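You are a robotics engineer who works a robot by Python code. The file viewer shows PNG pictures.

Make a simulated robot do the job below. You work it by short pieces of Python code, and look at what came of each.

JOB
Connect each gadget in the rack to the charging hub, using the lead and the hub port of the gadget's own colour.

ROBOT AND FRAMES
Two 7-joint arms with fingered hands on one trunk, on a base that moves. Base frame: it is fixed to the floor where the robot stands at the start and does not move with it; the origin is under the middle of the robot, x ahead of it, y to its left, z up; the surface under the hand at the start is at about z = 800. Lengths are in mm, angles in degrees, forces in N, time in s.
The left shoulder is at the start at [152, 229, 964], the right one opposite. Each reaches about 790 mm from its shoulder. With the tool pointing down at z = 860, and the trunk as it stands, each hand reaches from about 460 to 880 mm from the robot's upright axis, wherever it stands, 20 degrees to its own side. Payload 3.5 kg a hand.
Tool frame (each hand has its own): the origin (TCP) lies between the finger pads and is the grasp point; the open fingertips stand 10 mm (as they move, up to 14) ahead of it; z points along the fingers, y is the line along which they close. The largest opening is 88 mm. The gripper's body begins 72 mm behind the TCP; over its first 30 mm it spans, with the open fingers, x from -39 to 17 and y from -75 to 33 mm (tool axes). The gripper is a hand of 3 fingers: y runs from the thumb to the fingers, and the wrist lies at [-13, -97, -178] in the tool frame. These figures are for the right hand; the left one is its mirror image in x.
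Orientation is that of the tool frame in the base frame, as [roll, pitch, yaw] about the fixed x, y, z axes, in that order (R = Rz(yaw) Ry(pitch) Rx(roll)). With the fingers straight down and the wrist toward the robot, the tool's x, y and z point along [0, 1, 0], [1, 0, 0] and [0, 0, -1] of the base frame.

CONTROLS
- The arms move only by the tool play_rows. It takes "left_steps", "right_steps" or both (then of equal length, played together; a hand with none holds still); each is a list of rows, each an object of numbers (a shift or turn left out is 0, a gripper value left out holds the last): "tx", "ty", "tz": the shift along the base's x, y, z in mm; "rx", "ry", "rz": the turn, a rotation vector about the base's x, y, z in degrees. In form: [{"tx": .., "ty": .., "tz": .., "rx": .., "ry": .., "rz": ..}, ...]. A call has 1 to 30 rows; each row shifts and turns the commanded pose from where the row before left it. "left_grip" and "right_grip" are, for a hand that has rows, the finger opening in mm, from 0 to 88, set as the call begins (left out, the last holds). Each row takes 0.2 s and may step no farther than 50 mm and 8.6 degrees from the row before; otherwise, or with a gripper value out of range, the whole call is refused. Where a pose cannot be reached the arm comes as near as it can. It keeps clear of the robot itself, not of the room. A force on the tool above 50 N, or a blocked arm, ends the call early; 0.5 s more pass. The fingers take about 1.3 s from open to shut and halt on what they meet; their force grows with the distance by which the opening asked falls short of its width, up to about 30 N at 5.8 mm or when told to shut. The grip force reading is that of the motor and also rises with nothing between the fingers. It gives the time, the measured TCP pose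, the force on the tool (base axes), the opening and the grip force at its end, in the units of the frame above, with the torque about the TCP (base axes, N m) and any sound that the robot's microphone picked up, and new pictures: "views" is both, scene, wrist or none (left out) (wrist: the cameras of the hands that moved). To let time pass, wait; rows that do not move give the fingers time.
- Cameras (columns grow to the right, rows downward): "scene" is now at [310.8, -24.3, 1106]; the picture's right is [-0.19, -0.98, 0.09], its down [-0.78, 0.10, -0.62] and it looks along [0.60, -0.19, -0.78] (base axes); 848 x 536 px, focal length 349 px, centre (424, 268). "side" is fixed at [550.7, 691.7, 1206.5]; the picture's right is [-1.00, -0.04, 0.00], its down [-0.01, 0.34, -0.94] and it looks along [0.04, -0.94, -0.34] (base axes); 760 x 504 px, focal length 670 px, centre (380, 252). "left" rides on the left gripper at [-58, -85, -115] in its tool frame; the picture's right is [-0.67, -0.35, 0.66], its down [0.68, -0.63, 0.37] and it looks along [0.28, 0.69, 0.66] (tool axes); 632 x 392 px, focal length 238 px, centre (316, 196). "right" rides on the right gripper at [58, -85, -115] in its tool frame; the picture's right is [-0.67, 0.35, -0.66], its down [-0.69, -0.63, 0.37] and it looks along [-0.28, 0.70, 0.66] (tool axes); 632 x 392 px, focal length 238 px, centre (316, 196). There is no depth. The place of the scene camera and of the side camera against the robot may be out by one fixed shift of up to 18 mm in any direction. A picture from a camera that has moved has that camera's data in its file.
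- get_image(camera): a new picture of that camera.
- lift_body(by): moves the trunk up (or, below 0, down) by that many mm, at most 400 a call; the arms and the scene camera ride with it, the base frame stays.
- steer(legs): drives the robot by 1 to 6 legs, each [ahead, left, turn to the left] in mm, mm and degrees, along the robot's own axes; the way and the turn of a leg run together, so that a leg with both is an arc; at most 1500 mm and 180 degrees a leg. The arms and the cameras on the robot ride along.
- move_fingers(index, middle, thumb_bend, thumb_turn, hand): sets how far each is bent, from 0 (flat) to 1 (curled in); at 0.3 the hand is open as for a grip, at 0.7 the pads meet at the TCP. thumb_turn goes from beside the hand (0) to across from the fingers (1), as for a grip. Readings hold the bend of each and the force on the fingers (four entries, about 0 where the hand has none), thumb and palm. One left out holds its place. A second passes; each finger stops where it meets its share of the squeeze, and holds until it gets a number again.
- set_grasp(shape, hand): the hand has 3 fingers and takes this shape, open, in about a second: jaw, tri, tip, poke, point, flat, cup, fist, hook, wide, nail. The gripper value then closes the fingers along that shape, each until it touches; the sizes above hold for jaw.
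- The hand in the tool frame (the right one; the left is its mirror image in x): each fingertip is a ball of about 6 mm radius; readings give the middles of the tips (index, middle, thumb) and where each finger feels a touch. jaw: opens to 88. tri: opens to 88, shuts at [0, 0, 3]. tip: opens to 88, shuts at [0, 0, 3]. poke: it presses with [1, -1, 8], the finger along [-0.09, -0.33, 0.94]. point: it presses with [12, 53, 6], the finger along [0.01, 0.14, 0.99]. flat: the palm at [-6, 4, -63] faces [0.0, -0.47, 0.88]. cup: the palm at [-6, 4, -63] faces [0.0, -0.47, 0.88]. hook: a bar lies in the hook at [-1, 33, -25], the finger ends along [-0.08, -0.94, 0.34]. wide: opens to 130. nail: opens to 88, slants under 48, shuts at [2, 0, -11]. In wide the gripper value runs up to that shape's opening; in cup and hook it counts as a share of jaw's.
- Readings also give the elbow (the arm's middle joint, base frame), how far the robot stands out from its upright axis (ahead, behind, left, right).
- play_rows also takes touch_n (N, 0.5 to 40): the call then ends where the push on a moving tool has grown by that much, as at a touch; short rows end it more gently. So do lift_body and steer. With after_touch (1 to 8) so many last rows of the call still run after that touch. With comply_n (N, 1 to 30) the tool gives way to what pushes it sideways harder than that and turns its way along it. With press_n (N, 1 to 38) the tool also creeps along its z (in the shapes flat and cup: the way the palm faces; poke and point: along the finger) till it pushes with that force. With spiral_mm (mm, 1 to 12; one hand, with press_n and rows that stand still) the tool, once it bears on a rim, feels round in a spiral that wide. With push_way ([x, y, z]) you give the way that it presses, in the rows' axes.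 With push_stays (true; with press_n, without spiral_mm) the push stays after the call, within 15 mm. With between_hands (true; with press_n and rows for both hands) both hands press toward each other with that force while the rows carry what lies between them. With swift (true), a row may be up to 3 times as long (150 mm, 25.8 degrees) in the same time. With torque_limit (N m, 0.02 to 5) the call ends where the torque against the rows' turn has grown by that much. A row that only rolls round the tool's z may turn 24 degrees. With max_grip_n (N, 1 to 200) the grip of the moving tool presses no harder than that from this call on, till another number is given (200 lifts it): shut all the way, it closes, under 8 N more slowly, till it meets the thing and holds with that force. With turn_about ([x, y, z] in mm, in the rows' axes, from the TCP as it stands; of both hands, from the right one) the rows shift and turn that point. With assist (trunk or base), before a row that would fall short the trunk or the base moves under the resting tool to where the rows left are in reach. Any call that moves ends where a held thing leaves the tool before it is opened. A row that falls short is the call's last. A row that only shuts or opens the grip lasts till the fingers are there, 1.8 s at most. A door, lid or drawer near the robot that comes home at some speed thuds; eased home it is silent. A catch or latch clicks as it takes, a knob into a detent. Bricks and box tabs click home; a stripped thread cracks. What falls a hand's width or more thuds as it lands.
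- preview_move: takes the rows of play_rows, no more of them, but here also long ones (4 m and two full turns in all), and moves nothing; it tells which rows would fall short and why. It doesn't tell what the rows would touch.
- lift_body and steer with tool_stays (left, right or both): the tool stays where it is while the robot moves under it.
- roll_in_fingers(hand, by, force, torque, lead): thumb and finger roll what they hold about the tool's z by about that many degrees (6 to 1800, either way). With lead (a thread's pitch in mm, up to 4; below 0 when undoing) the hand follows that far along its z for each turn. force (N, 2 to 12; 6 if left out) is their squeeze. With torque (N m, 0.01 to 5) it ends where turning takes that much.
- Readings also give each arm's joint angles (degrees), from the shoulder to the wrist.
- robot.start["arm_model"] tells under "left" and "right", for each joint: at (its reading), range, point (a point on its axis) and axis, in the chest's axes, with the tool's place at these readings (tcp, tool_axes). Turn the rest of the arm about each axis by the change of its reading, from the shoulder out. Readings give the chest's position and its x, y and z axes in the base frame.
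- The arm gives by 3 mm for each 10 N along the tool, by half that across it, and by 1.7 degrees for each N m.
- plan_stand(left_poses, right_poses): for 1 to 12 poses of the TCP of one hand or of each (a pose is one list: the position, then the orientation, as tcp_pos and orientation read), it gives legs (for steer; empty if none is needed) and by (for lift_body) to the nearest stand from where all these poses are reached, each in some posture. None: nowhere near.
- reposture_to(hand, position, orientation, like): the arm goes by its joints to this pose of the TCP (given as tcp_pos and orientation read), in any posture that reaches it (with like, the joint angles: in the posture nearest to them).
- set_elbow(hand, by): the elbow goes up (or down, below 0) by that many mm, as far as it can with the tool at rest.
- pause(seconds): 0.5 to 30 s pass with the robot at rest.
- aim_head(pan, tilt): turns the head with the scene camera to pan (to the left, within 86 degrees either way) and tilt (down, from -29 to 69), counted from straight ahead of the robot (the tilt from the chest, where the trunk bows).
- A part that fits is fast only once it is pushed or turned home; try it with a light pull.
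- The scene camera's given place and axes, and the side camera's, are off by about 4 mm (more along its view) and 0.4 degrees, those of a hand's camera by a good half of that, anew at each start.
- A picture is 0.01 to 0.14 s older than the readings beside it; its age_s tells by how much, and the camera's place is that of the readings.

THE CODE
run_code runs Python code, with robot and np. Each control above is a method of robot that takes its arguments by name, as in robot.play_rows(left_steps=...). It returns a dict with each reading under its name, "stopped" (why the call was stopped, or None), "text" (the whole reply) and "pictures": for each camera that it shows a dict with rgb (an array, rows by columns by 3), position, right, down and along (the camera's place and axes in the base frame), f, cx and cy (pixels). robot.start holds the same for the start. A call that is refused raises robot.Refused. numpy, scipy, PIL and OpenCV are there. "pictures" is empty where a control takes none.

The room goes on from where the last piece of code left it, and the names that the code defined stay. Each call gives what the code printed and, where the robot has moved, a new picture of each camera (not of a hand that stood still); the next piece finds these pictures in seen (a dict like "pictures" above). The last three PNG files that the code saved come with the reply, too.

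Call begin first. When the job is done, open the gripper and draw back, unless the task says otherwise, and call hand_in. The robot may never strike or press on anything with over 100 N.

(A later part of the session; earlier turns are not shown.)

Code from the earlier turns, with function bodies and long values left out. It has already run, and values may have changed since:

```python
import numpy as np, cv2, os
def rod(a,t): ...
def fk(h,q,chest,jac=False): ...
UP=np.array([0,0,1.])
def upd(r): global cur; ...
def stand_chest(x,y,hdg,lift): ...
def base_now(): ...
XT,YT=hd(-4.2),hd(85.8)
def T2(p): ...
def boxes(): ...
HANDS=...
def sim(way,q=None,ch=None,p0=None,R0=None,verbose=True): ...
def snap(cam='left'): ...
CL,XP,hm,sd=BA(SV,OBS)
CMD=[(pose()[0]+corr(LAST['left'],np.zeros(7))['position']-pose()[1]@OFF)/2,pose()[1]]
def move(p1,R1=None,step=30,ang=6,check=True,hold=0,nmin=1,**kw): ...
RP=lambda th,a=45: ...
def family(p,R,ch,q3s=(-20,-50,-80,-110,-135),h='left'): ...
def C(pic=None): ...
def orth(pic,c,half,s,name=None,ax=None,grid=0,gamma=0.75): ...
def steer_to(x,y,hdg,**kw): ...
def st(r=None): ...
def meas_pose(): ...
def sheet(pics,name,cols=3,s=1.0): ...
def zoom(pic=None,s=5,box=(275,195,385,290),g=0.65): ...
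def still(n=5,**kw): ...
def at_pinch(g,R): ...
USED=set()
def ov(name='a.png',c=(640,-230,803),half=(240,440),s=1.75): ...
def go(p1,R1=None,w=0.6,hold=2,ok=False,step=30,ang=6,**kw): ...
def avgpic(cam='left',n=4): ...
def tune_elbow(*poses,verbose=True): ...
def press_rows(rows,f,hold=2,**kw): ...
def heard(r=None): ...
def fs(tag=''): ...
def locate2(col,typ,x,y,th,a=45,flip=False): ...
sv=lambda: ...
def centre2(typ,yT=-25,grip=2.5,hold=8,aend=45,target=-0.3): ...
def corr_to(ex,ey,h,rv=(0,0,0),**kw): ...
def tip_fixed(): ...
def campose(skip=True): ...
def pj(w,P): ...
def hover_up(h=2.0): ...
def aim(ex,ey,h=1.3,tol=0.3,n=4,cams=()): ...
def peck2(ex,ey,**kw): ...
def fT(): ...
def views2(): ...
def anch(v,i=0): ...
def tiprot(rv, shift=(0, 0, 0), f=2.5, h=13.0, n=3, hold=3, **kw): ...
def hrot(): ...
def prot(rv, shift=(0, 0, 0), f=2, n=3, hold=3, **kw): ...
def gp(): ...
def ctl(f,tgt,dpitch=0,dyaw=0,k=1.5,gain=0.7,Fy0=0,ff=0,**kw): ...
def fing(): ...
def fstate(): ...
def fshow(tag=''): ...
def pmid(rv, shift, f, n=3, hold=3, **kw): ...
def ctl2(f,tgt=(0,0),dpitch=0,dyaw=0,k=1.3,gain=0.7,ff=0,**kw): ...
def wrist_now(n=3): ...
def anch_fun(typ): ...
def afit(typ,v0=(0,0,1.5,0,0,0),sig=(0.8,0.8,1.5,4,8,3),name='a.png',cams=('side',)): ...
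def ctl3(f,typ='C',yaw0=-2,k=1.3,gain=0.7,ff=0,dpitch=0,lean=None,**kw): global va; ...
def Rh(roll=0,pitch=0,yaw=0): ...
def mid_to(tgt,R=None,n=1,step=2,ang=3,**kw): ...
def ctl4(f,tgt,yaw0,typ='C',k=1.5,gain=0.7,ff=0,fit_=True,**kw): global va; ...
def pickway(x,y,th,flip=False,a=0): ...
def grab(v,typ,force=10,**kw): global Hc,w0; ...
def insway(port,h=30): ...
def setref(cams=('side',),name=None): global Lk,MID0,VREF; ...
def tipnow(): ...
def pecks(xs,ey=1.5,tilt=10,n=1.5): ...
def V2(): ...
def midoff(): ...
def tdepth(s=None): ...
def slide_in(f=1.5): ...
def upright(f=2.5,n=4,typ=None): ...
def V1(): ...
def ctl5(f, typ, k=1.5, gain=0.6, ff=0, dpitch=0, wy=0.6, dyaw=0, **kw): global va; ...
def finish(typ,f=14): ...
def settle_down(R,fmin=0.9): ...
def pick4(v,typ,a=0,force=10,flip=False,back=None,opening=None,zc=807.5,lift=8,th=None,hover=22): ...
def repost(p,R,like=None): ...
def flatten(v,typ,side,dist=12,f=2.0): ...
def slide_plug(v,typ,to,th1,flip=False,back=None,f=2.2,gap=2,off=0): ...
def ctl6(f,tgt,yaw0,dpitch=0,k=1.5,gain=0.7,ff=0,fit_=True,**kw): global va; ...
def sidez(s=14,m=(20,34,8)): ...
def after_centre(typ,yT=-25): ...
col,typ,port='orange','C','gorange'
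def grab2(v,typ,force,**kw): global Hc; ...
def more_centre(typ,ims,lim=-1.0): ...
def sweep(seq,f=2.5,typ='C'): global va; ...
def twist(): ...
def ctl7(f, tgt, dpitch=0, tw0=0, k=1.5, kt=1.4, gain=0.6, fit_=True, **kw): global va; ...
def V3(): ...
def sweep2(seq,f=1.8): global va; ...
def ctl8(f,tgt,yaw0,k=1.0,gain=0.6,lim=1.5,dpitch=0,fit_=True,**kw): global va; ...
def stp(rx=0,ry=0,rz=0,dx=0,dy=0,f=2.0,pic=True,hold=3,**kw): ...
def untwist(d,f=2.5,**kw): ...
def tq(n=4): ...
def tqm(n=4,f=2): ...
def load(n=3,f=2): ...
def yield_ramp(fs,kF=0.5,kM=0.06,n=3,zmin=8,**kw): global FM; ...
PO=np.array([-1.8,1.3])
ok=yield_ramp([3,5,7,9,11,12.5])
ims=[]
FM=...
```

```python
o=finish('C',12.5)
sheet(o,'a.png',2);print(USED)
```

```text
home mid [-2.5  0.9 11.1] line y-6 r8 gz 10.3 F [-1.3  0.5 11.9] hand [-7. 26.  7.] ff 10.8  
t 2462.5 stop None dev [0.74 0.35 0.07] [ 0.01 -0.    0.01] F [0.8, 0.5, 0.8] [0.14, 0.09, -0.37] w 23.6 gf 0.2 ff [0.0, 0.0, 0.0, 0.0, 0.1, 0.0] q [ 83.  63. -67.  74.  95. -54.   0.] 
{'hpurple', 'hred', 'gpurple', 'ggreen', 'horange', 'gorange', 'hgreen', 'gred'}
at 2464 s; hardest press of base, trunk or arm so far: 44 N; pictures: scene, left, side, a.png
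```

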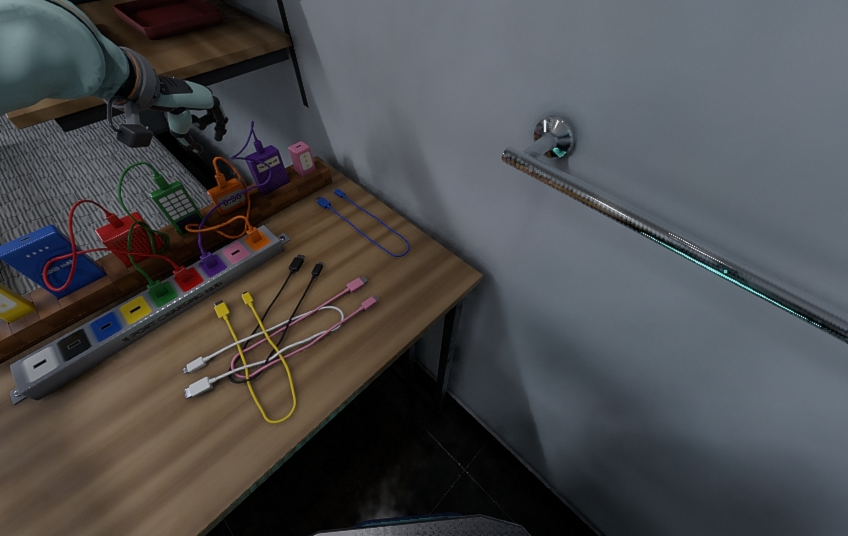

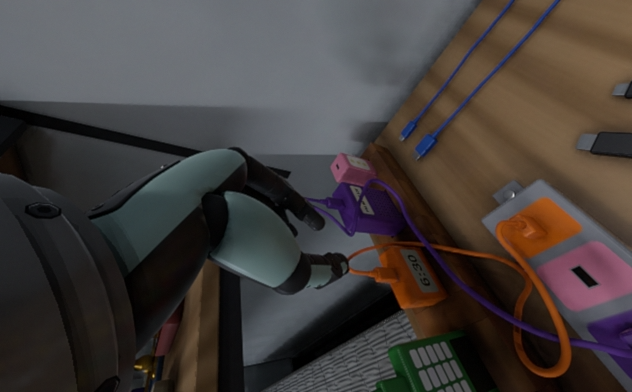

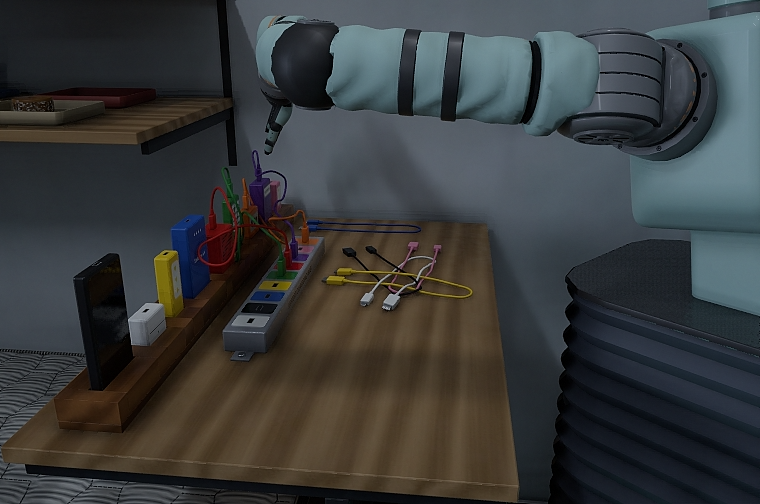

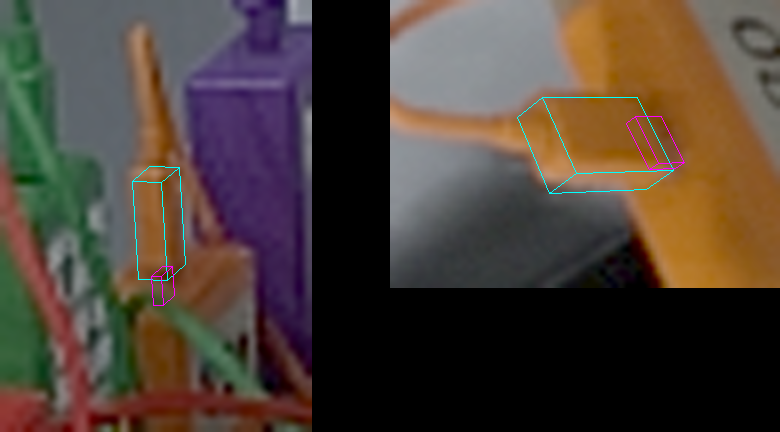

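```python
print(CMD[0])
go(*at_pinch([690,-405,985],Rh(0,15,0)))
go(*at_pinch([660,-400,930],Rh(0,25,0)))
w=C(avgpic(n=4))
orth(w,[570,-350,803],(170,190),4,'a.png',grid=50,gamma=0.6)
```

```text
[ 770.99 -420.4   990.82]
at 2466 s; hardest press of base, trunk or arm so far: 44 N; pictures: scene, left, side, a.png
```

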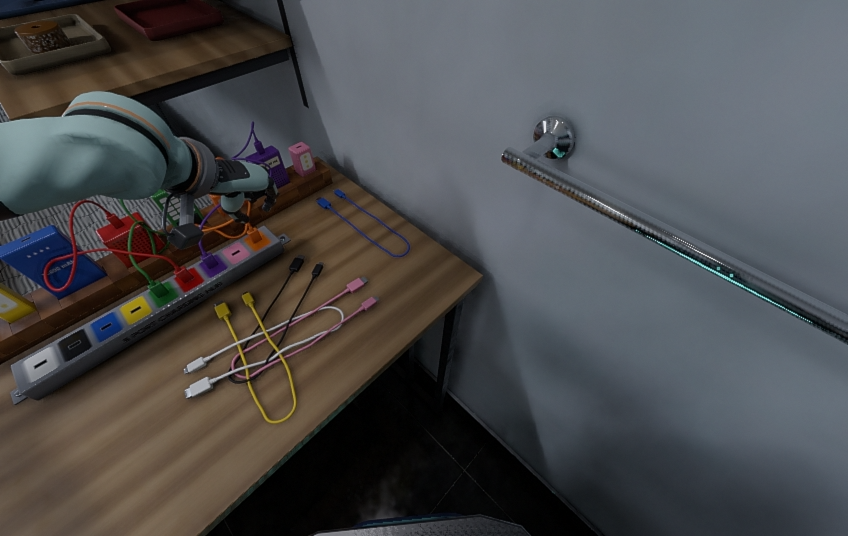

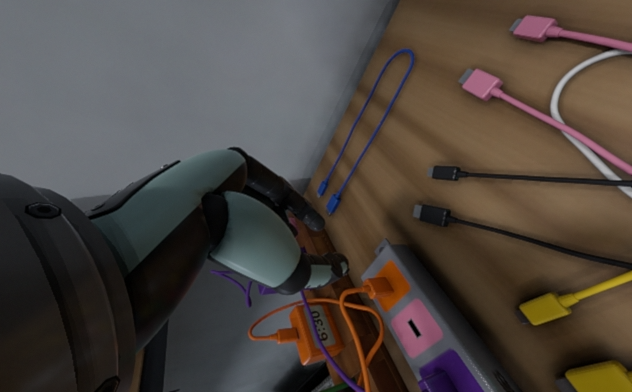

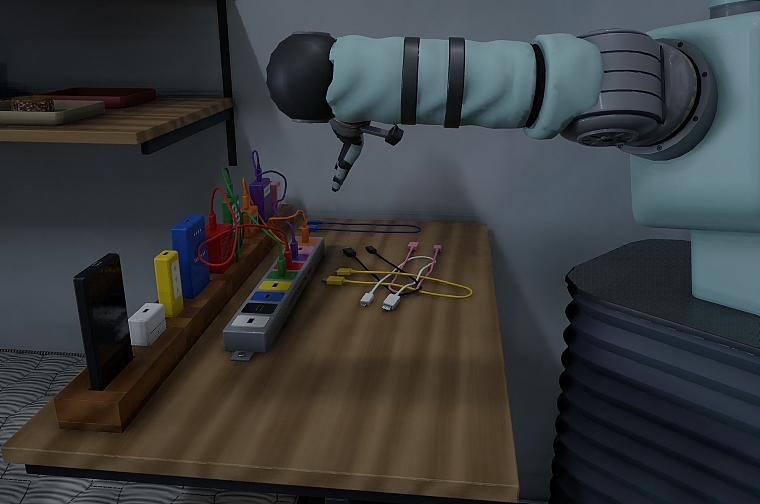

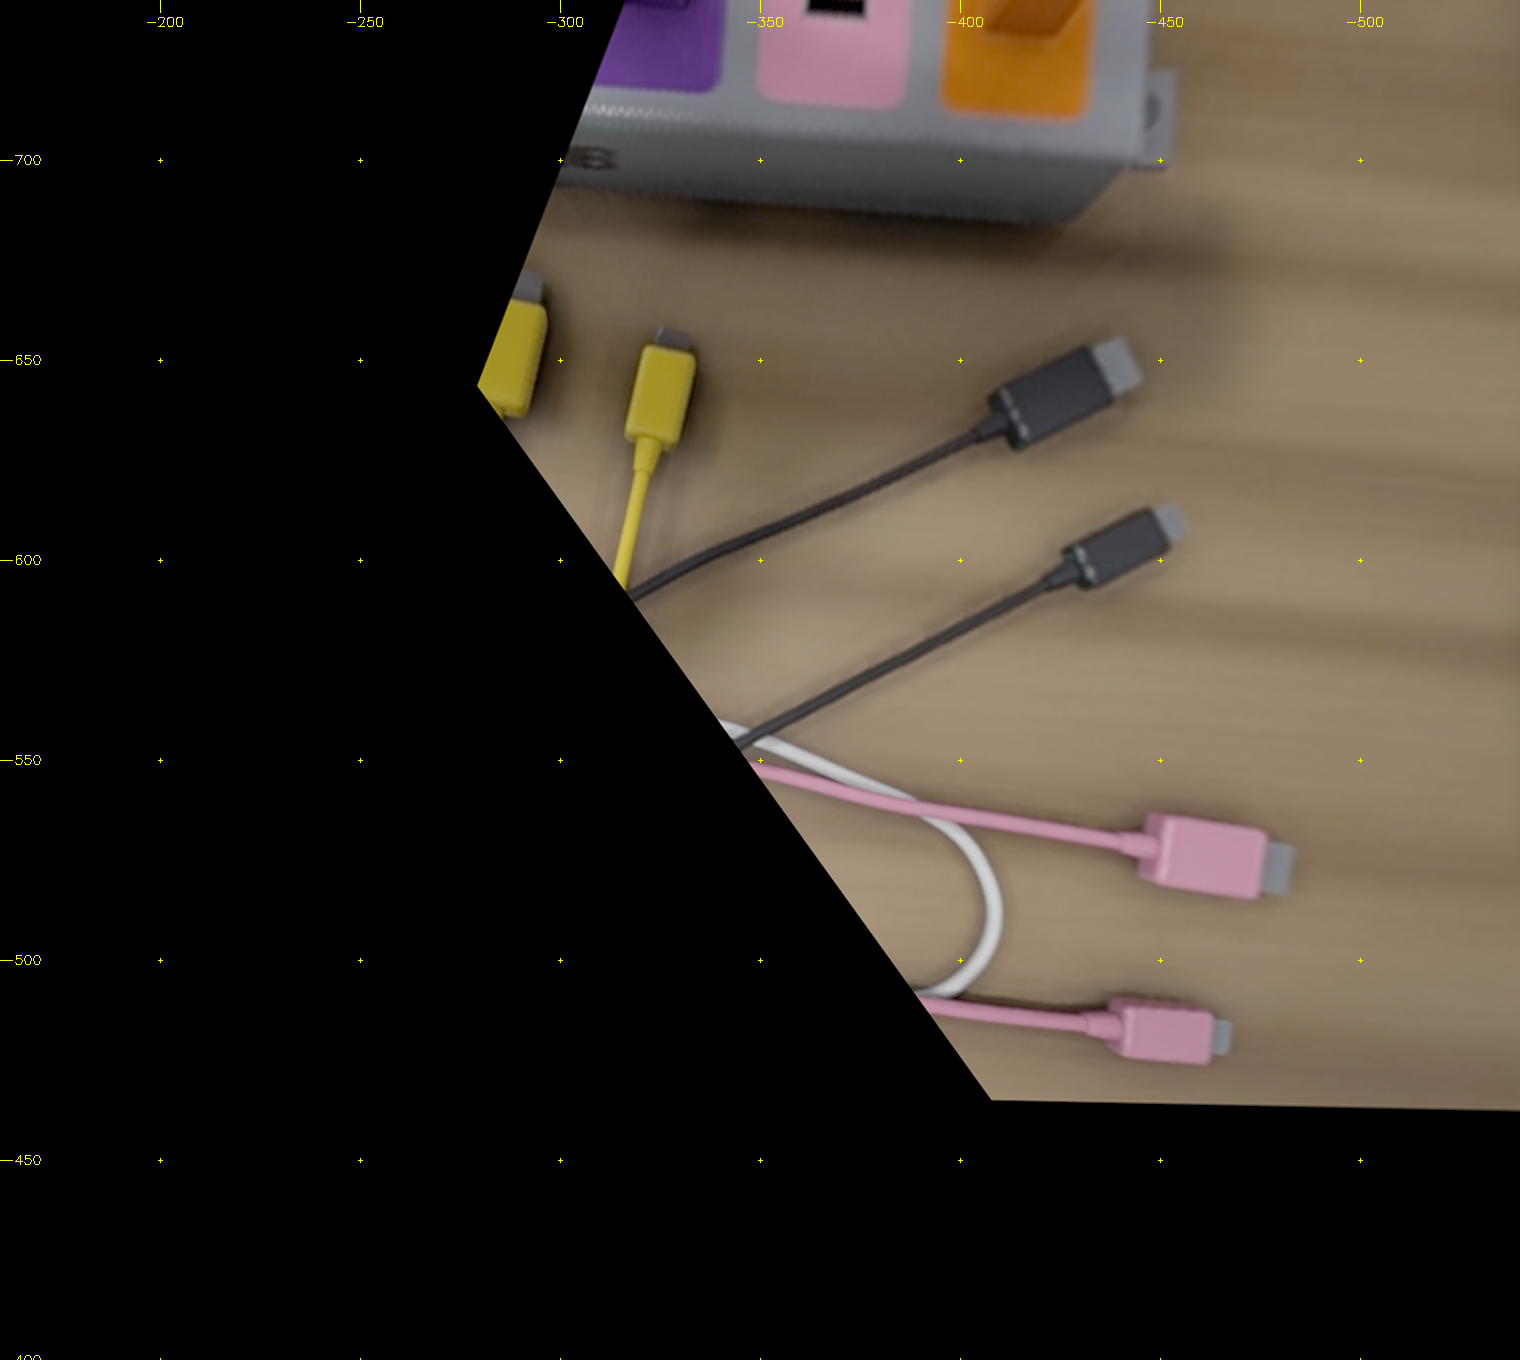

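```python
go(*at_pinch([650,-350,950],Rh(0,15,0)))
steer_to(80,-85,-45.4,tool_stays='left')
go(*at_pinch([630,-300,930],Rh(0,20,0)))
steer_to(60,-70,-15,tool_stays='left')
tune_elbow()
go(*at_pinch([590,-310,900],Rh(0,40,0)))
w=C(avgpic(n=4))
orth(w,[560,-320,803],(130,170),4.5,'a.png',grid=50,gamma=0.6);st()
```

```text
steer None [82.6, -80.4, -45.4] [617.0, 258.0, 528.0, 370.0]
steer None [57.6, -71.5, -16.3] [629.0, 259.0, 332.0, 371.0]
elbow: q3 -90 score 55 dz 54 [102  33 -89  78  91 -42   1] 1158
t 2479.6 stop None dev [-0.15  0.91 -0.89] [-0.13  0.01 -0.01] F [-0.7, -0.6, -0.1] [0.14, 0.01, 0.19] w 23.6 gf 0.1 ff [0.1, 0.0, 0.0, 0.1, 0.0, 0.0] q [ 96.  28. -82.  69. 116. -52. -10.]
at 2480 s; hardest press of base, trunk or arm so far: 44 N; pictures: scene, right, left, side, a.png
```

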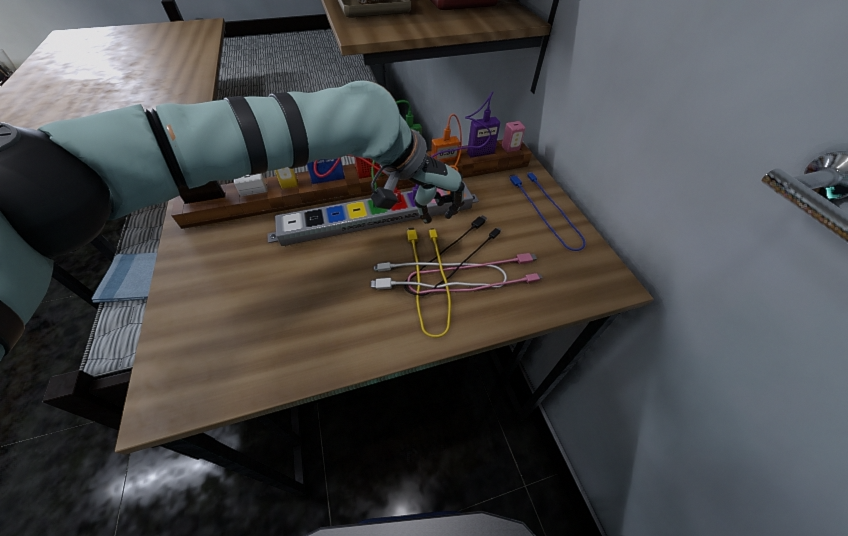

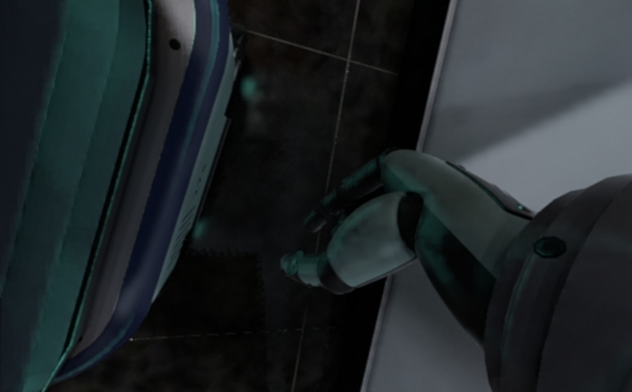

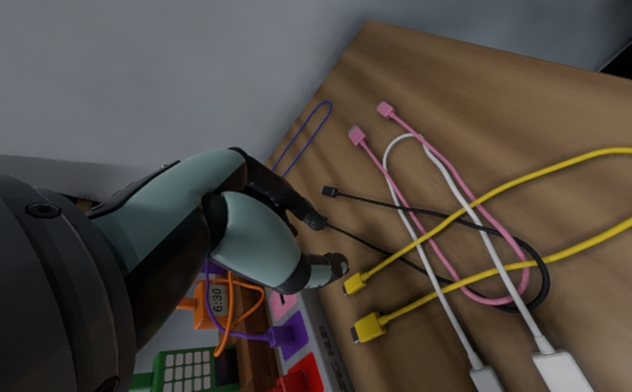

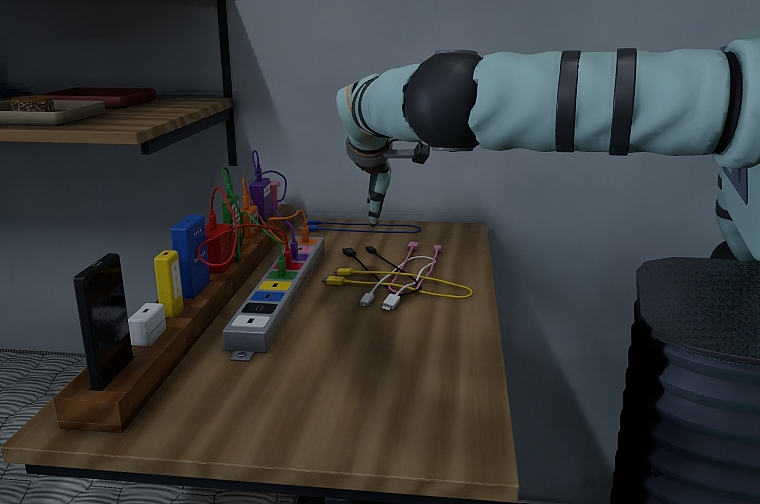

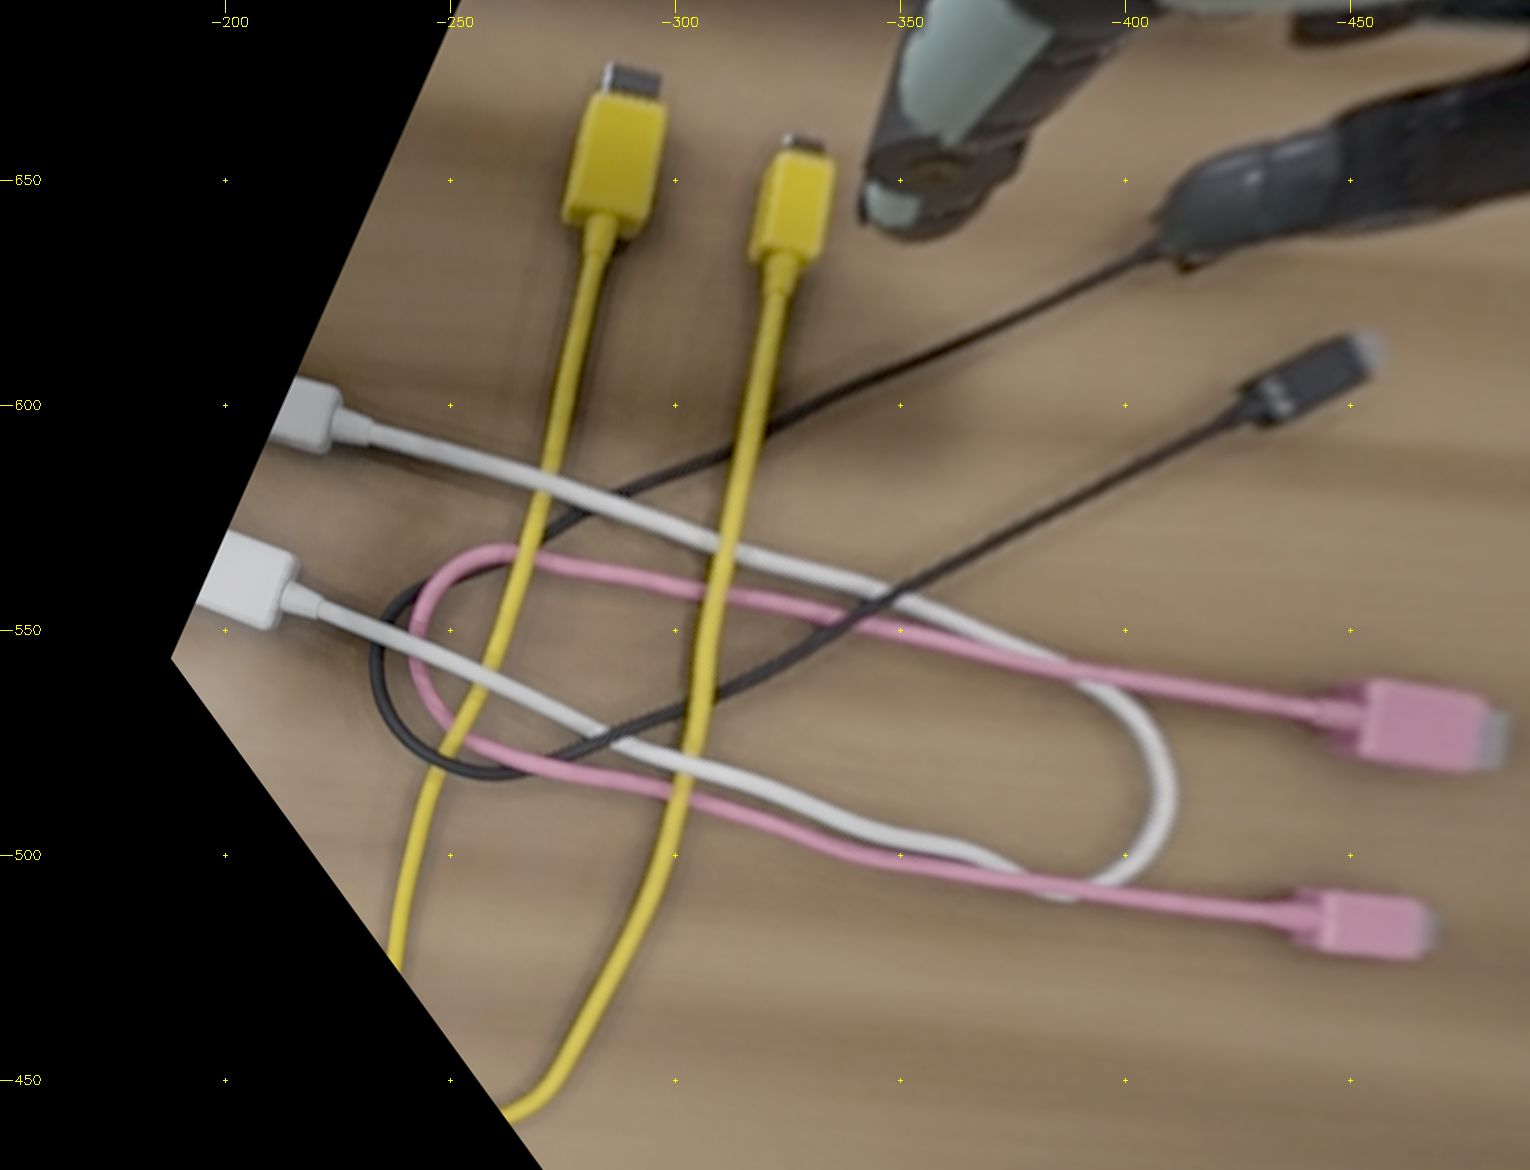

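```python
col,typ='white','A'
way=pickway(567,-191,75,flip=True)+[at_pinch([600,0,825],RP(260,0)),at_pinch([620,140,830],RP(260,0)),at_pinch([640,170,1000],RP(260,0))]
sim(way)
go(*at_pinch([575,-240,890],RP(270,0)))
v,im=locate2(col,typ,567,-191,75,a=0,flip=True);print(v);sheet(im,'a.png',3)
```

```text
[ 563.64 -203.56  860.5 ] q [ 108.   35. -105.  103.   76.  -76.  129.] err 0.1 elb [ 498.   81. 1182.] (63.5, 'table', 'h12')
   [ 563.64 -203.56  810.5 ] q [ 102.   31. -107.   99.   69.  -74.  131.] err 0.1 elb [ 501.   72. 1146.] (13.5, 'table', 'h12')
   [600.   0. 828.] q [ 100.   67. -115.  120.   54.  -64.  125.] err 0.1 elb [ 475.  254. 1182.] (13.5, 'table', 'h12')
   [620. 140. 833.] q [  99.   90. -121.  119.   46.  -44.  103.] err 0.1 elb [ 402.  349. 1197.] (13.5, 'table', 'h12')
   [ 640.  170. 1003.] q [ 126.  105. -119.  117.   93.  -59.   65.] err 0.1 elb [ 333.  385. 1231.] (13.5, 'table', 'h12')
detect 0.86 [ 568.1 -191.1] 70
fit6 [ 567.88 -191.57  803.59   69.76    9.07  -10.8 ] sd [0.1  0.04 0.18 0.14 0.34 0.44] shifts [-0.6  -0.17  0.95 -0.43  0.93 -0.47]
[ 567.88 -191.57  803.59   69.76    9.07  -10.8 ]
at 2485 s; hardest press of base, trunk or arm so far: 44 N; pictures: scene, left, side, a.png
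```

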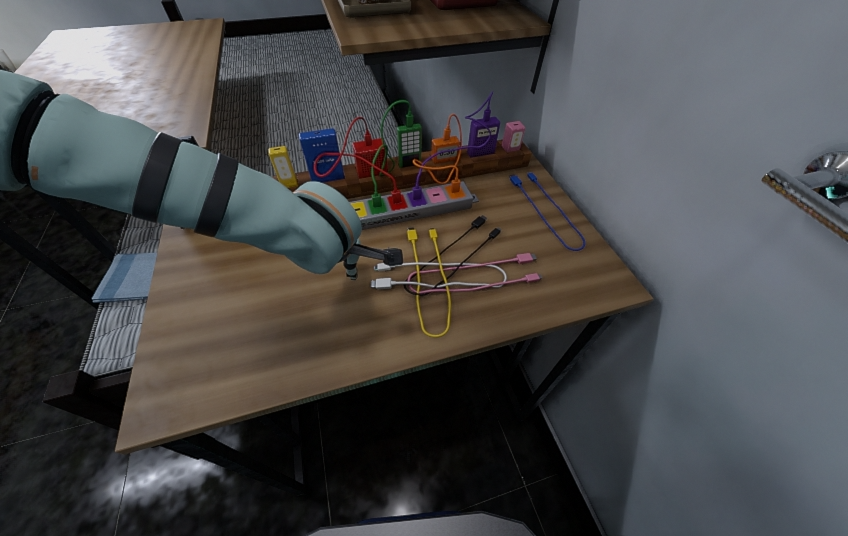

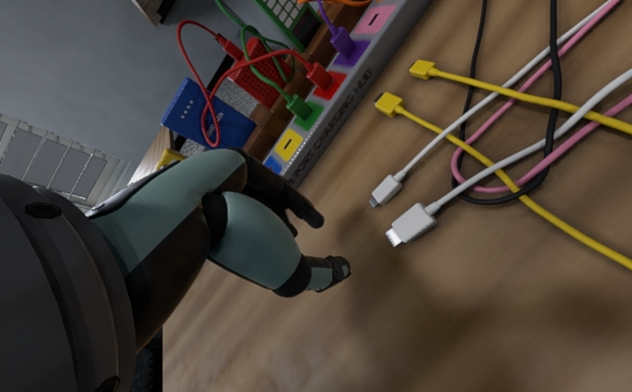

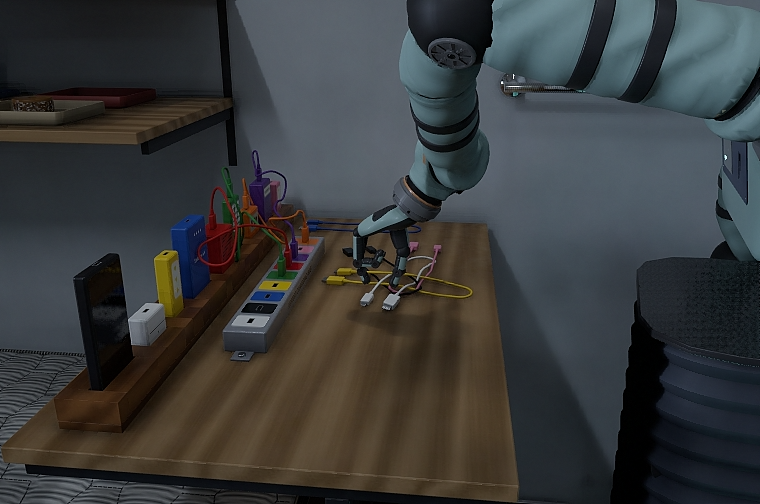

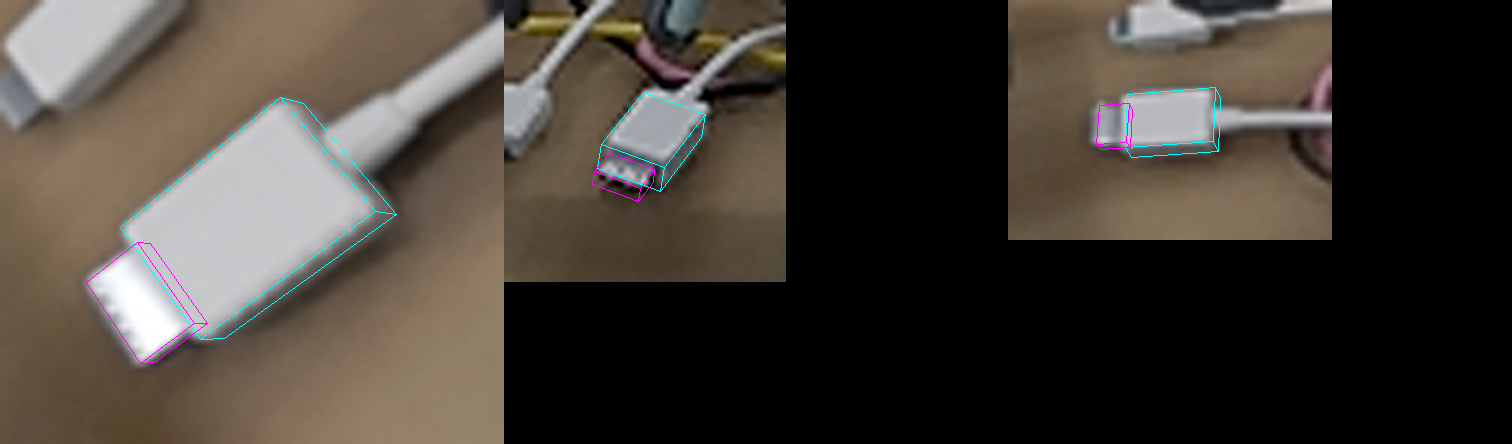

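```python
pick4(v,'A',a=0,force=10,flip=True,opening=25,lift=8)
go(*at_pinch([585,-120,822],RP(255,0)),step=10);fs()
go(*at_pinch([598,-20,822],RP(260,0)),step=12);fs()
ov('a.png',c=(600,-180,803),half=(190,360),s=2.1)
```

```text
down: pinch z 807.4 [-0.5, -0.11, 3.71] [4.8, 0.0, 0.0, 0.1, 0.1, 0.0]
shut t 2496.5 ff 13.4 9.3 gf 10.7 w 12.7 tips [0.5, 11.6, 3.6] [-0.2, -13.9, 2.0] bend [0.64, 1.0, 0.63, 1.0]
lifted t 2497.7 ff 9.5 9.5 gf 9.7 w 12.7 tips [-0.1, 11.3, 3.2] [-0.2, -13.9, 2.0] bend [0.65, 1.0, 0.63, 1.0]
 t 2500.8 ff 9.6 9.3 gf 9.6 w 12.7 tips [-0.1, 11.3, 3.2] [-0.2, -13.9, 2.0] bend [0.65, 1.0, 0.63, 1.0]
 t 2504.3 ff 9.7 9.6 gf 9.7 w 11.9 tips [-0.1, 11.3, 3.2] [-1.2, -13.1, 1.7] bend [0.64, 1.0, 0.64, 1.0]
at 2504 s; hardest press of base, trunk or arm so far: 44 N; pictures: scene, left, side, a.png
```

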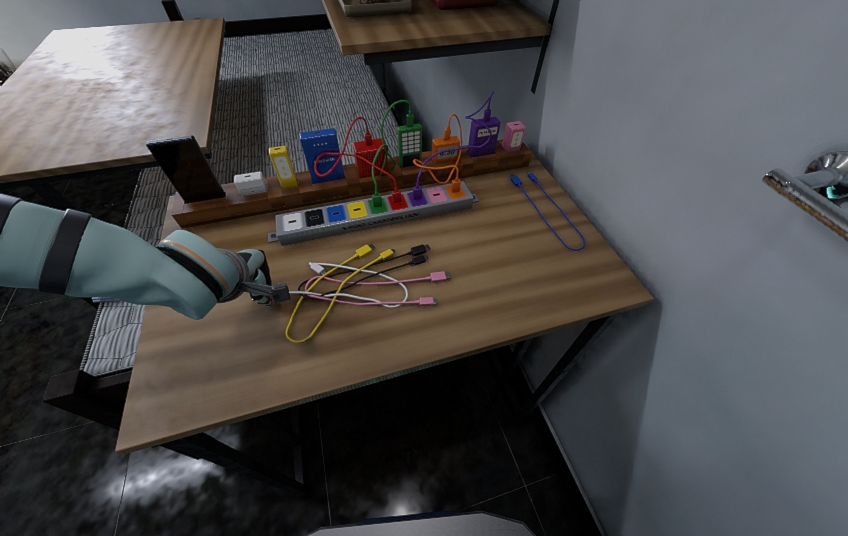

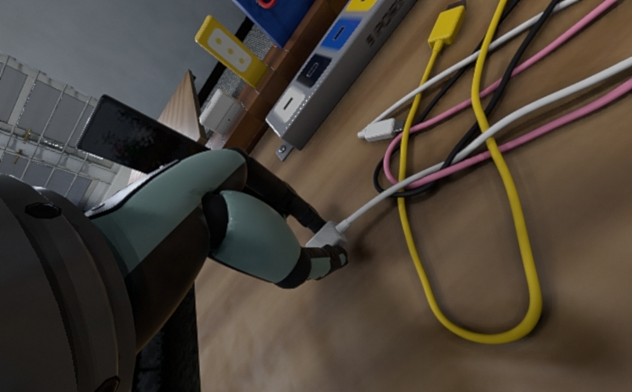

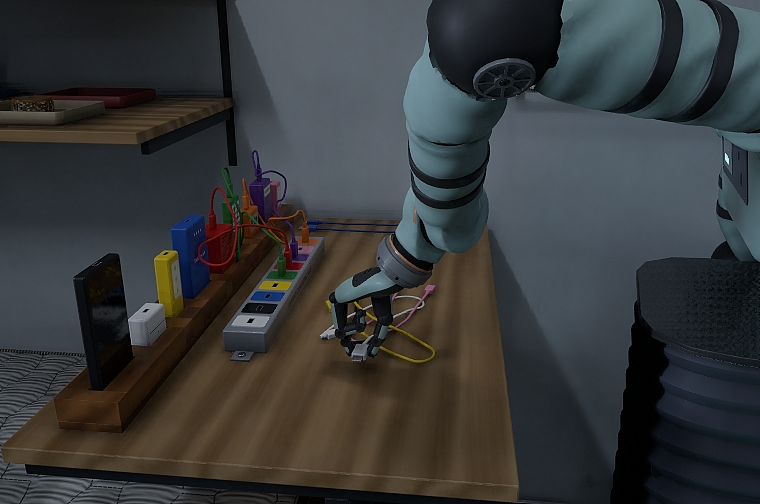

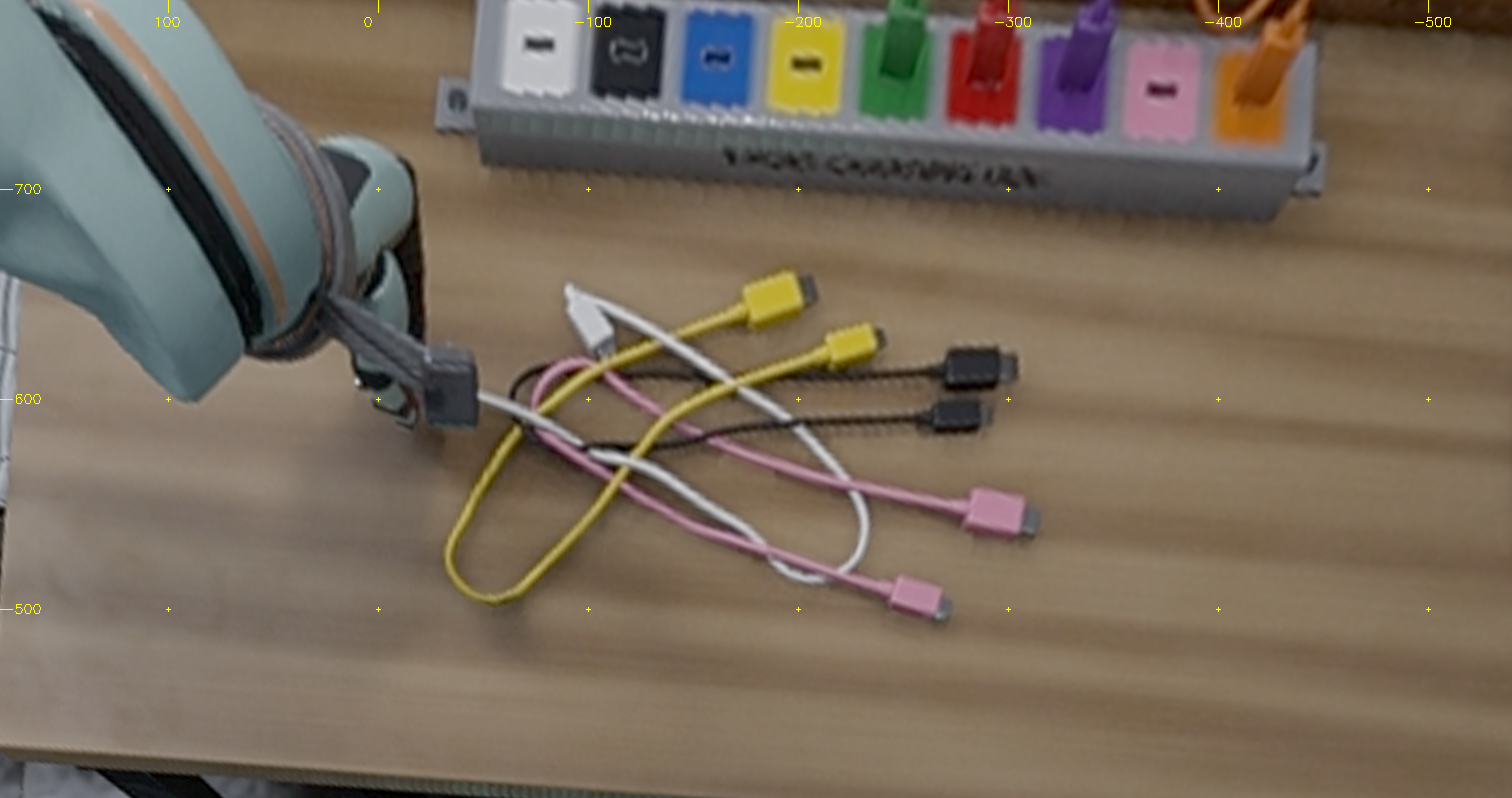

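```python
print(HANDS);print(robot.start['right_joint angles'],robot.start['right_tcp_pos'],robot.start['right_orientation'],robot.start['right_elbow'])
print([j['range'] for j in robot.start['arm_model']['right']['joints']] if 'joints' in robot.start['arm_model']['right'] else robot.start['arm_model']['right'])
ps=[]
for pan in (80,-80):
    r=upd(robot.aim_head(pan=pan,tilt=40));ps.append(r['pictures']['scene'])
r=upd(robot.aim_head(pan=-5,tilt=42))
sheet([zoom(p,1,(0,0,848,536),0.6) for p in ps]+[zoom(snap('right'),1,(0,0,632,392),0.5)],'a.png',2)
```

```text
[([13, -97, -178], 48), ([13, -70, -140], 42), ([12, -45, -108], 32), ([-58, -85, -115], 26), ([5, -5, -85], 24), ([5, 20, -72], 20), ([0, -35, -70], 22), ([0, -32, -45], 12), ([0, 38, -35], 11), ([8, 22, -30], 10), ([8, 0, -30], 9), ([0, -25, -18], 9), ([0, 28, -12], 9)]
[83.6, 147.1, -28.6, 112.9, 158.7, -89.2, 40.3] [397.7, -392.7, 1060.6] [-180.0, -0.1, 89.9] [41.9, -448.7, 1116.7]
{'at': [83.64, 147.12, -28.62, 112.9, 158.69, -89.22, 40.28], 'range': [[-66.0, 170.0], [-23.0, 147.0], [-147.0, 147.0], [2.0, 144.0], [-164.0, 164.0], [-164.0, 164.0], [-172.0, 172.0]], 'point': [[35.9, -172.0, 0.2], [55.6, -234.2, 17.2], [-2.1, -298.4, 43.7], [-123.7, -449.6, 131.0], [-74.1, -447.8, 213.1], [56.4, -402.4, 349.9], [104.9, -402.5, 324.0]], 'axis': [[-0.0016, -0.9551, 0.2964], [-0.1072, -0.2946, -0.9496], [-0.6394, -0.711, 0.2927], [-0.617, 0.7016, 0.3564], [0.6714, 0.2332, 0.7035], [0.7044, -0.6613, 0.2579], [0.8819, -0.0007, -0.4714]], 'slides': [False, False, False, False, False, False, False], 'tcp': [219.1, -389.9, 229.3], 'tool_axes': [[0.0009, 1.0, 0.0001], [0.9072, -0.0009, 0.4207], [0.4207, -0.0003, -0.9072]]}
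at 2511 s; hardest press of base, trunk or arm so far: 44 N; pictures: scene, side, a.png
```

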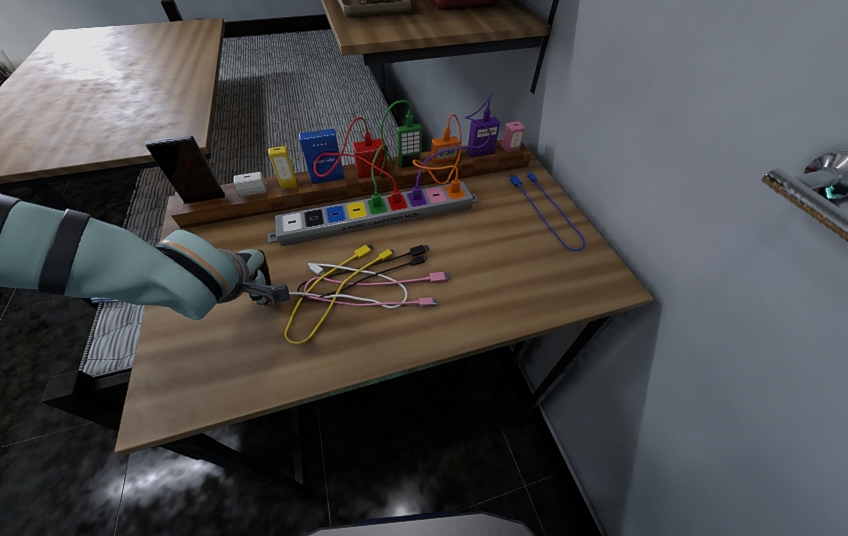

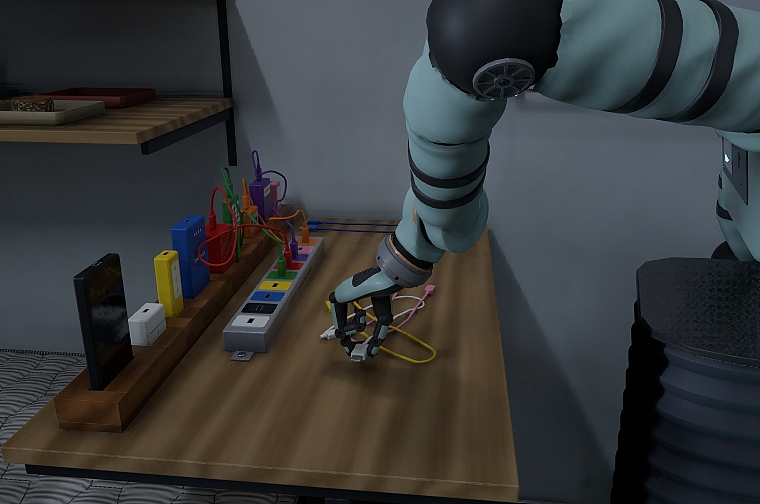

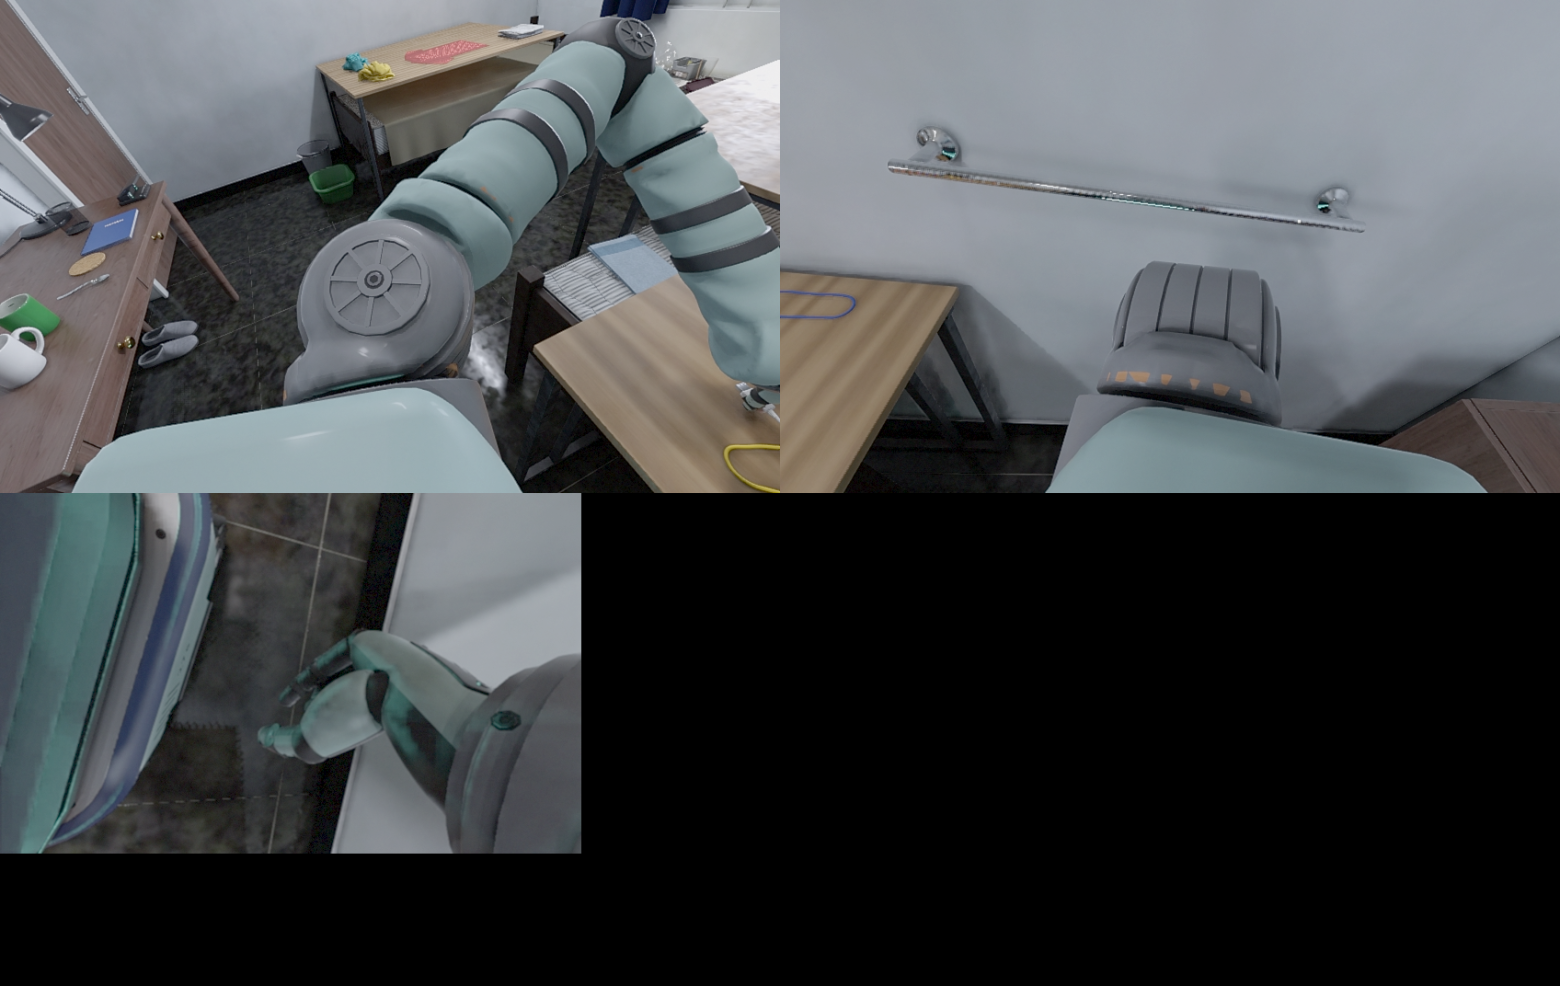

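```python
def clearR(p,R,pts):
    sp=[(p+R@(np.array(c,float)*[-1,1,1]),rad,'h%d'%i) for i,(c,rad) in enumerate(HANDS)]+[(p,12,'tcp')]
    for t in np.linspace(0,1,6):
        sp.append((pts[1]+(pts[3]-pts[1])*t,62,'upper'));sp.append((pts[3]+(pts[5]-pts[3])*t,55,'fore'))
    Cc=T2(np.array([s[0] for s in sp]));rad=np.array([s[1] for s in sp]);b=(1e9,)
    for n,lo,hi in boxes()+[('desk',[-900,-700,0],[-230,900,900])]:
        d=np.linalg.norm(np.maximum(0,np.maximum(np.array(lo)-Cc,Cc-np.array(hi))),axis=1)-rad;i=d.argmin()
        if d[i]<b[0]: b=(round(float(d[i]),1),n,sp[i][2])
    return b
print(cur['chest position'],cur['trunk travel left (down, up)'],cur['right_joint angles'],cur['right_tcp_pos'])
ch=stand_chest(*base_now(),380);print(ch[0])
q0=np.array(cur['right_joint angles'],float)
RD=lambda yaw=0,tilt=0: rod([0,0,1],np.radians(yaw))@rod([0,1,0],-np.radians(tilt))@np.array([[0,1,0],[1,0,0],[0,0,-1.]]).T
for tilt in (0,20):
  for mg,q,pts in family(np.array([580,-290,880.]),RD(0,tilt),ch,q3s=(-20,-50,-80),h='right'): print(tilt,round(mg),q.round(),pts[3].round(),clearR(np.array([580,-290,880.]),RD(0,tilt),pts))
for q in ([-25,10,-2,60,29,-27,14],[-40,12,-2,95,29,-27,14],[-35,15,-10,130,29,-27,14],[0,20,-25,130,29,-27,14]):
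    p,R,pts=fk('right',q,ch);print(q,p.round(),R[:,2].round(2),R[:,1].round(2),pts[3].round(),clearR(p,R,pts))
```

```text
[80.9, -78.6, 1120.9] [-199.0, 256.0] [-3.0, 8.4, -2.6, 27.9, 28.9, -27.5, 14.9] [-5.3, -359.0, 340.5]
[ -31.9   -46.32 1387.8 ]
[-25, 10, -2, 60, 29, -27, 14] [ 123. -417.  701.] [-0.05  0.28 -0.96] [ 0.76 -0.61 -0.22] [-121. -318. 1099.] (111.0, 'rail', 'fore')
[-40, 12, -2, 95, 29, -27, 14] [ 159. -431.  836.] [ 0.24  0.13 -0.96] [ 0.8  -0.58  0.12] [-199. -294. 1120.] (78.6, 'rail', 'fore')
[-35, 15, -10, 130, 29, -27, 14] [ 296. -357. 1119.] [ 0.74  0.13 -0.66] [ 0.67 -0.29  0.68] [-180. -316. 1114.] (119.6, 'rail', 'fore')
[0, 20, -25, 130, 29, -27, 14] [ 392. -218. 1311.] [ 0.86  0.36 -0.35] [0.33 0.13 0.94] [  -7. -399. 1122.] (60.1, 'rail', 'upper')
at 2511 s; hardest press of base, trunk or arm so far: 44 N; pictures: none, as the robot has not moved
```

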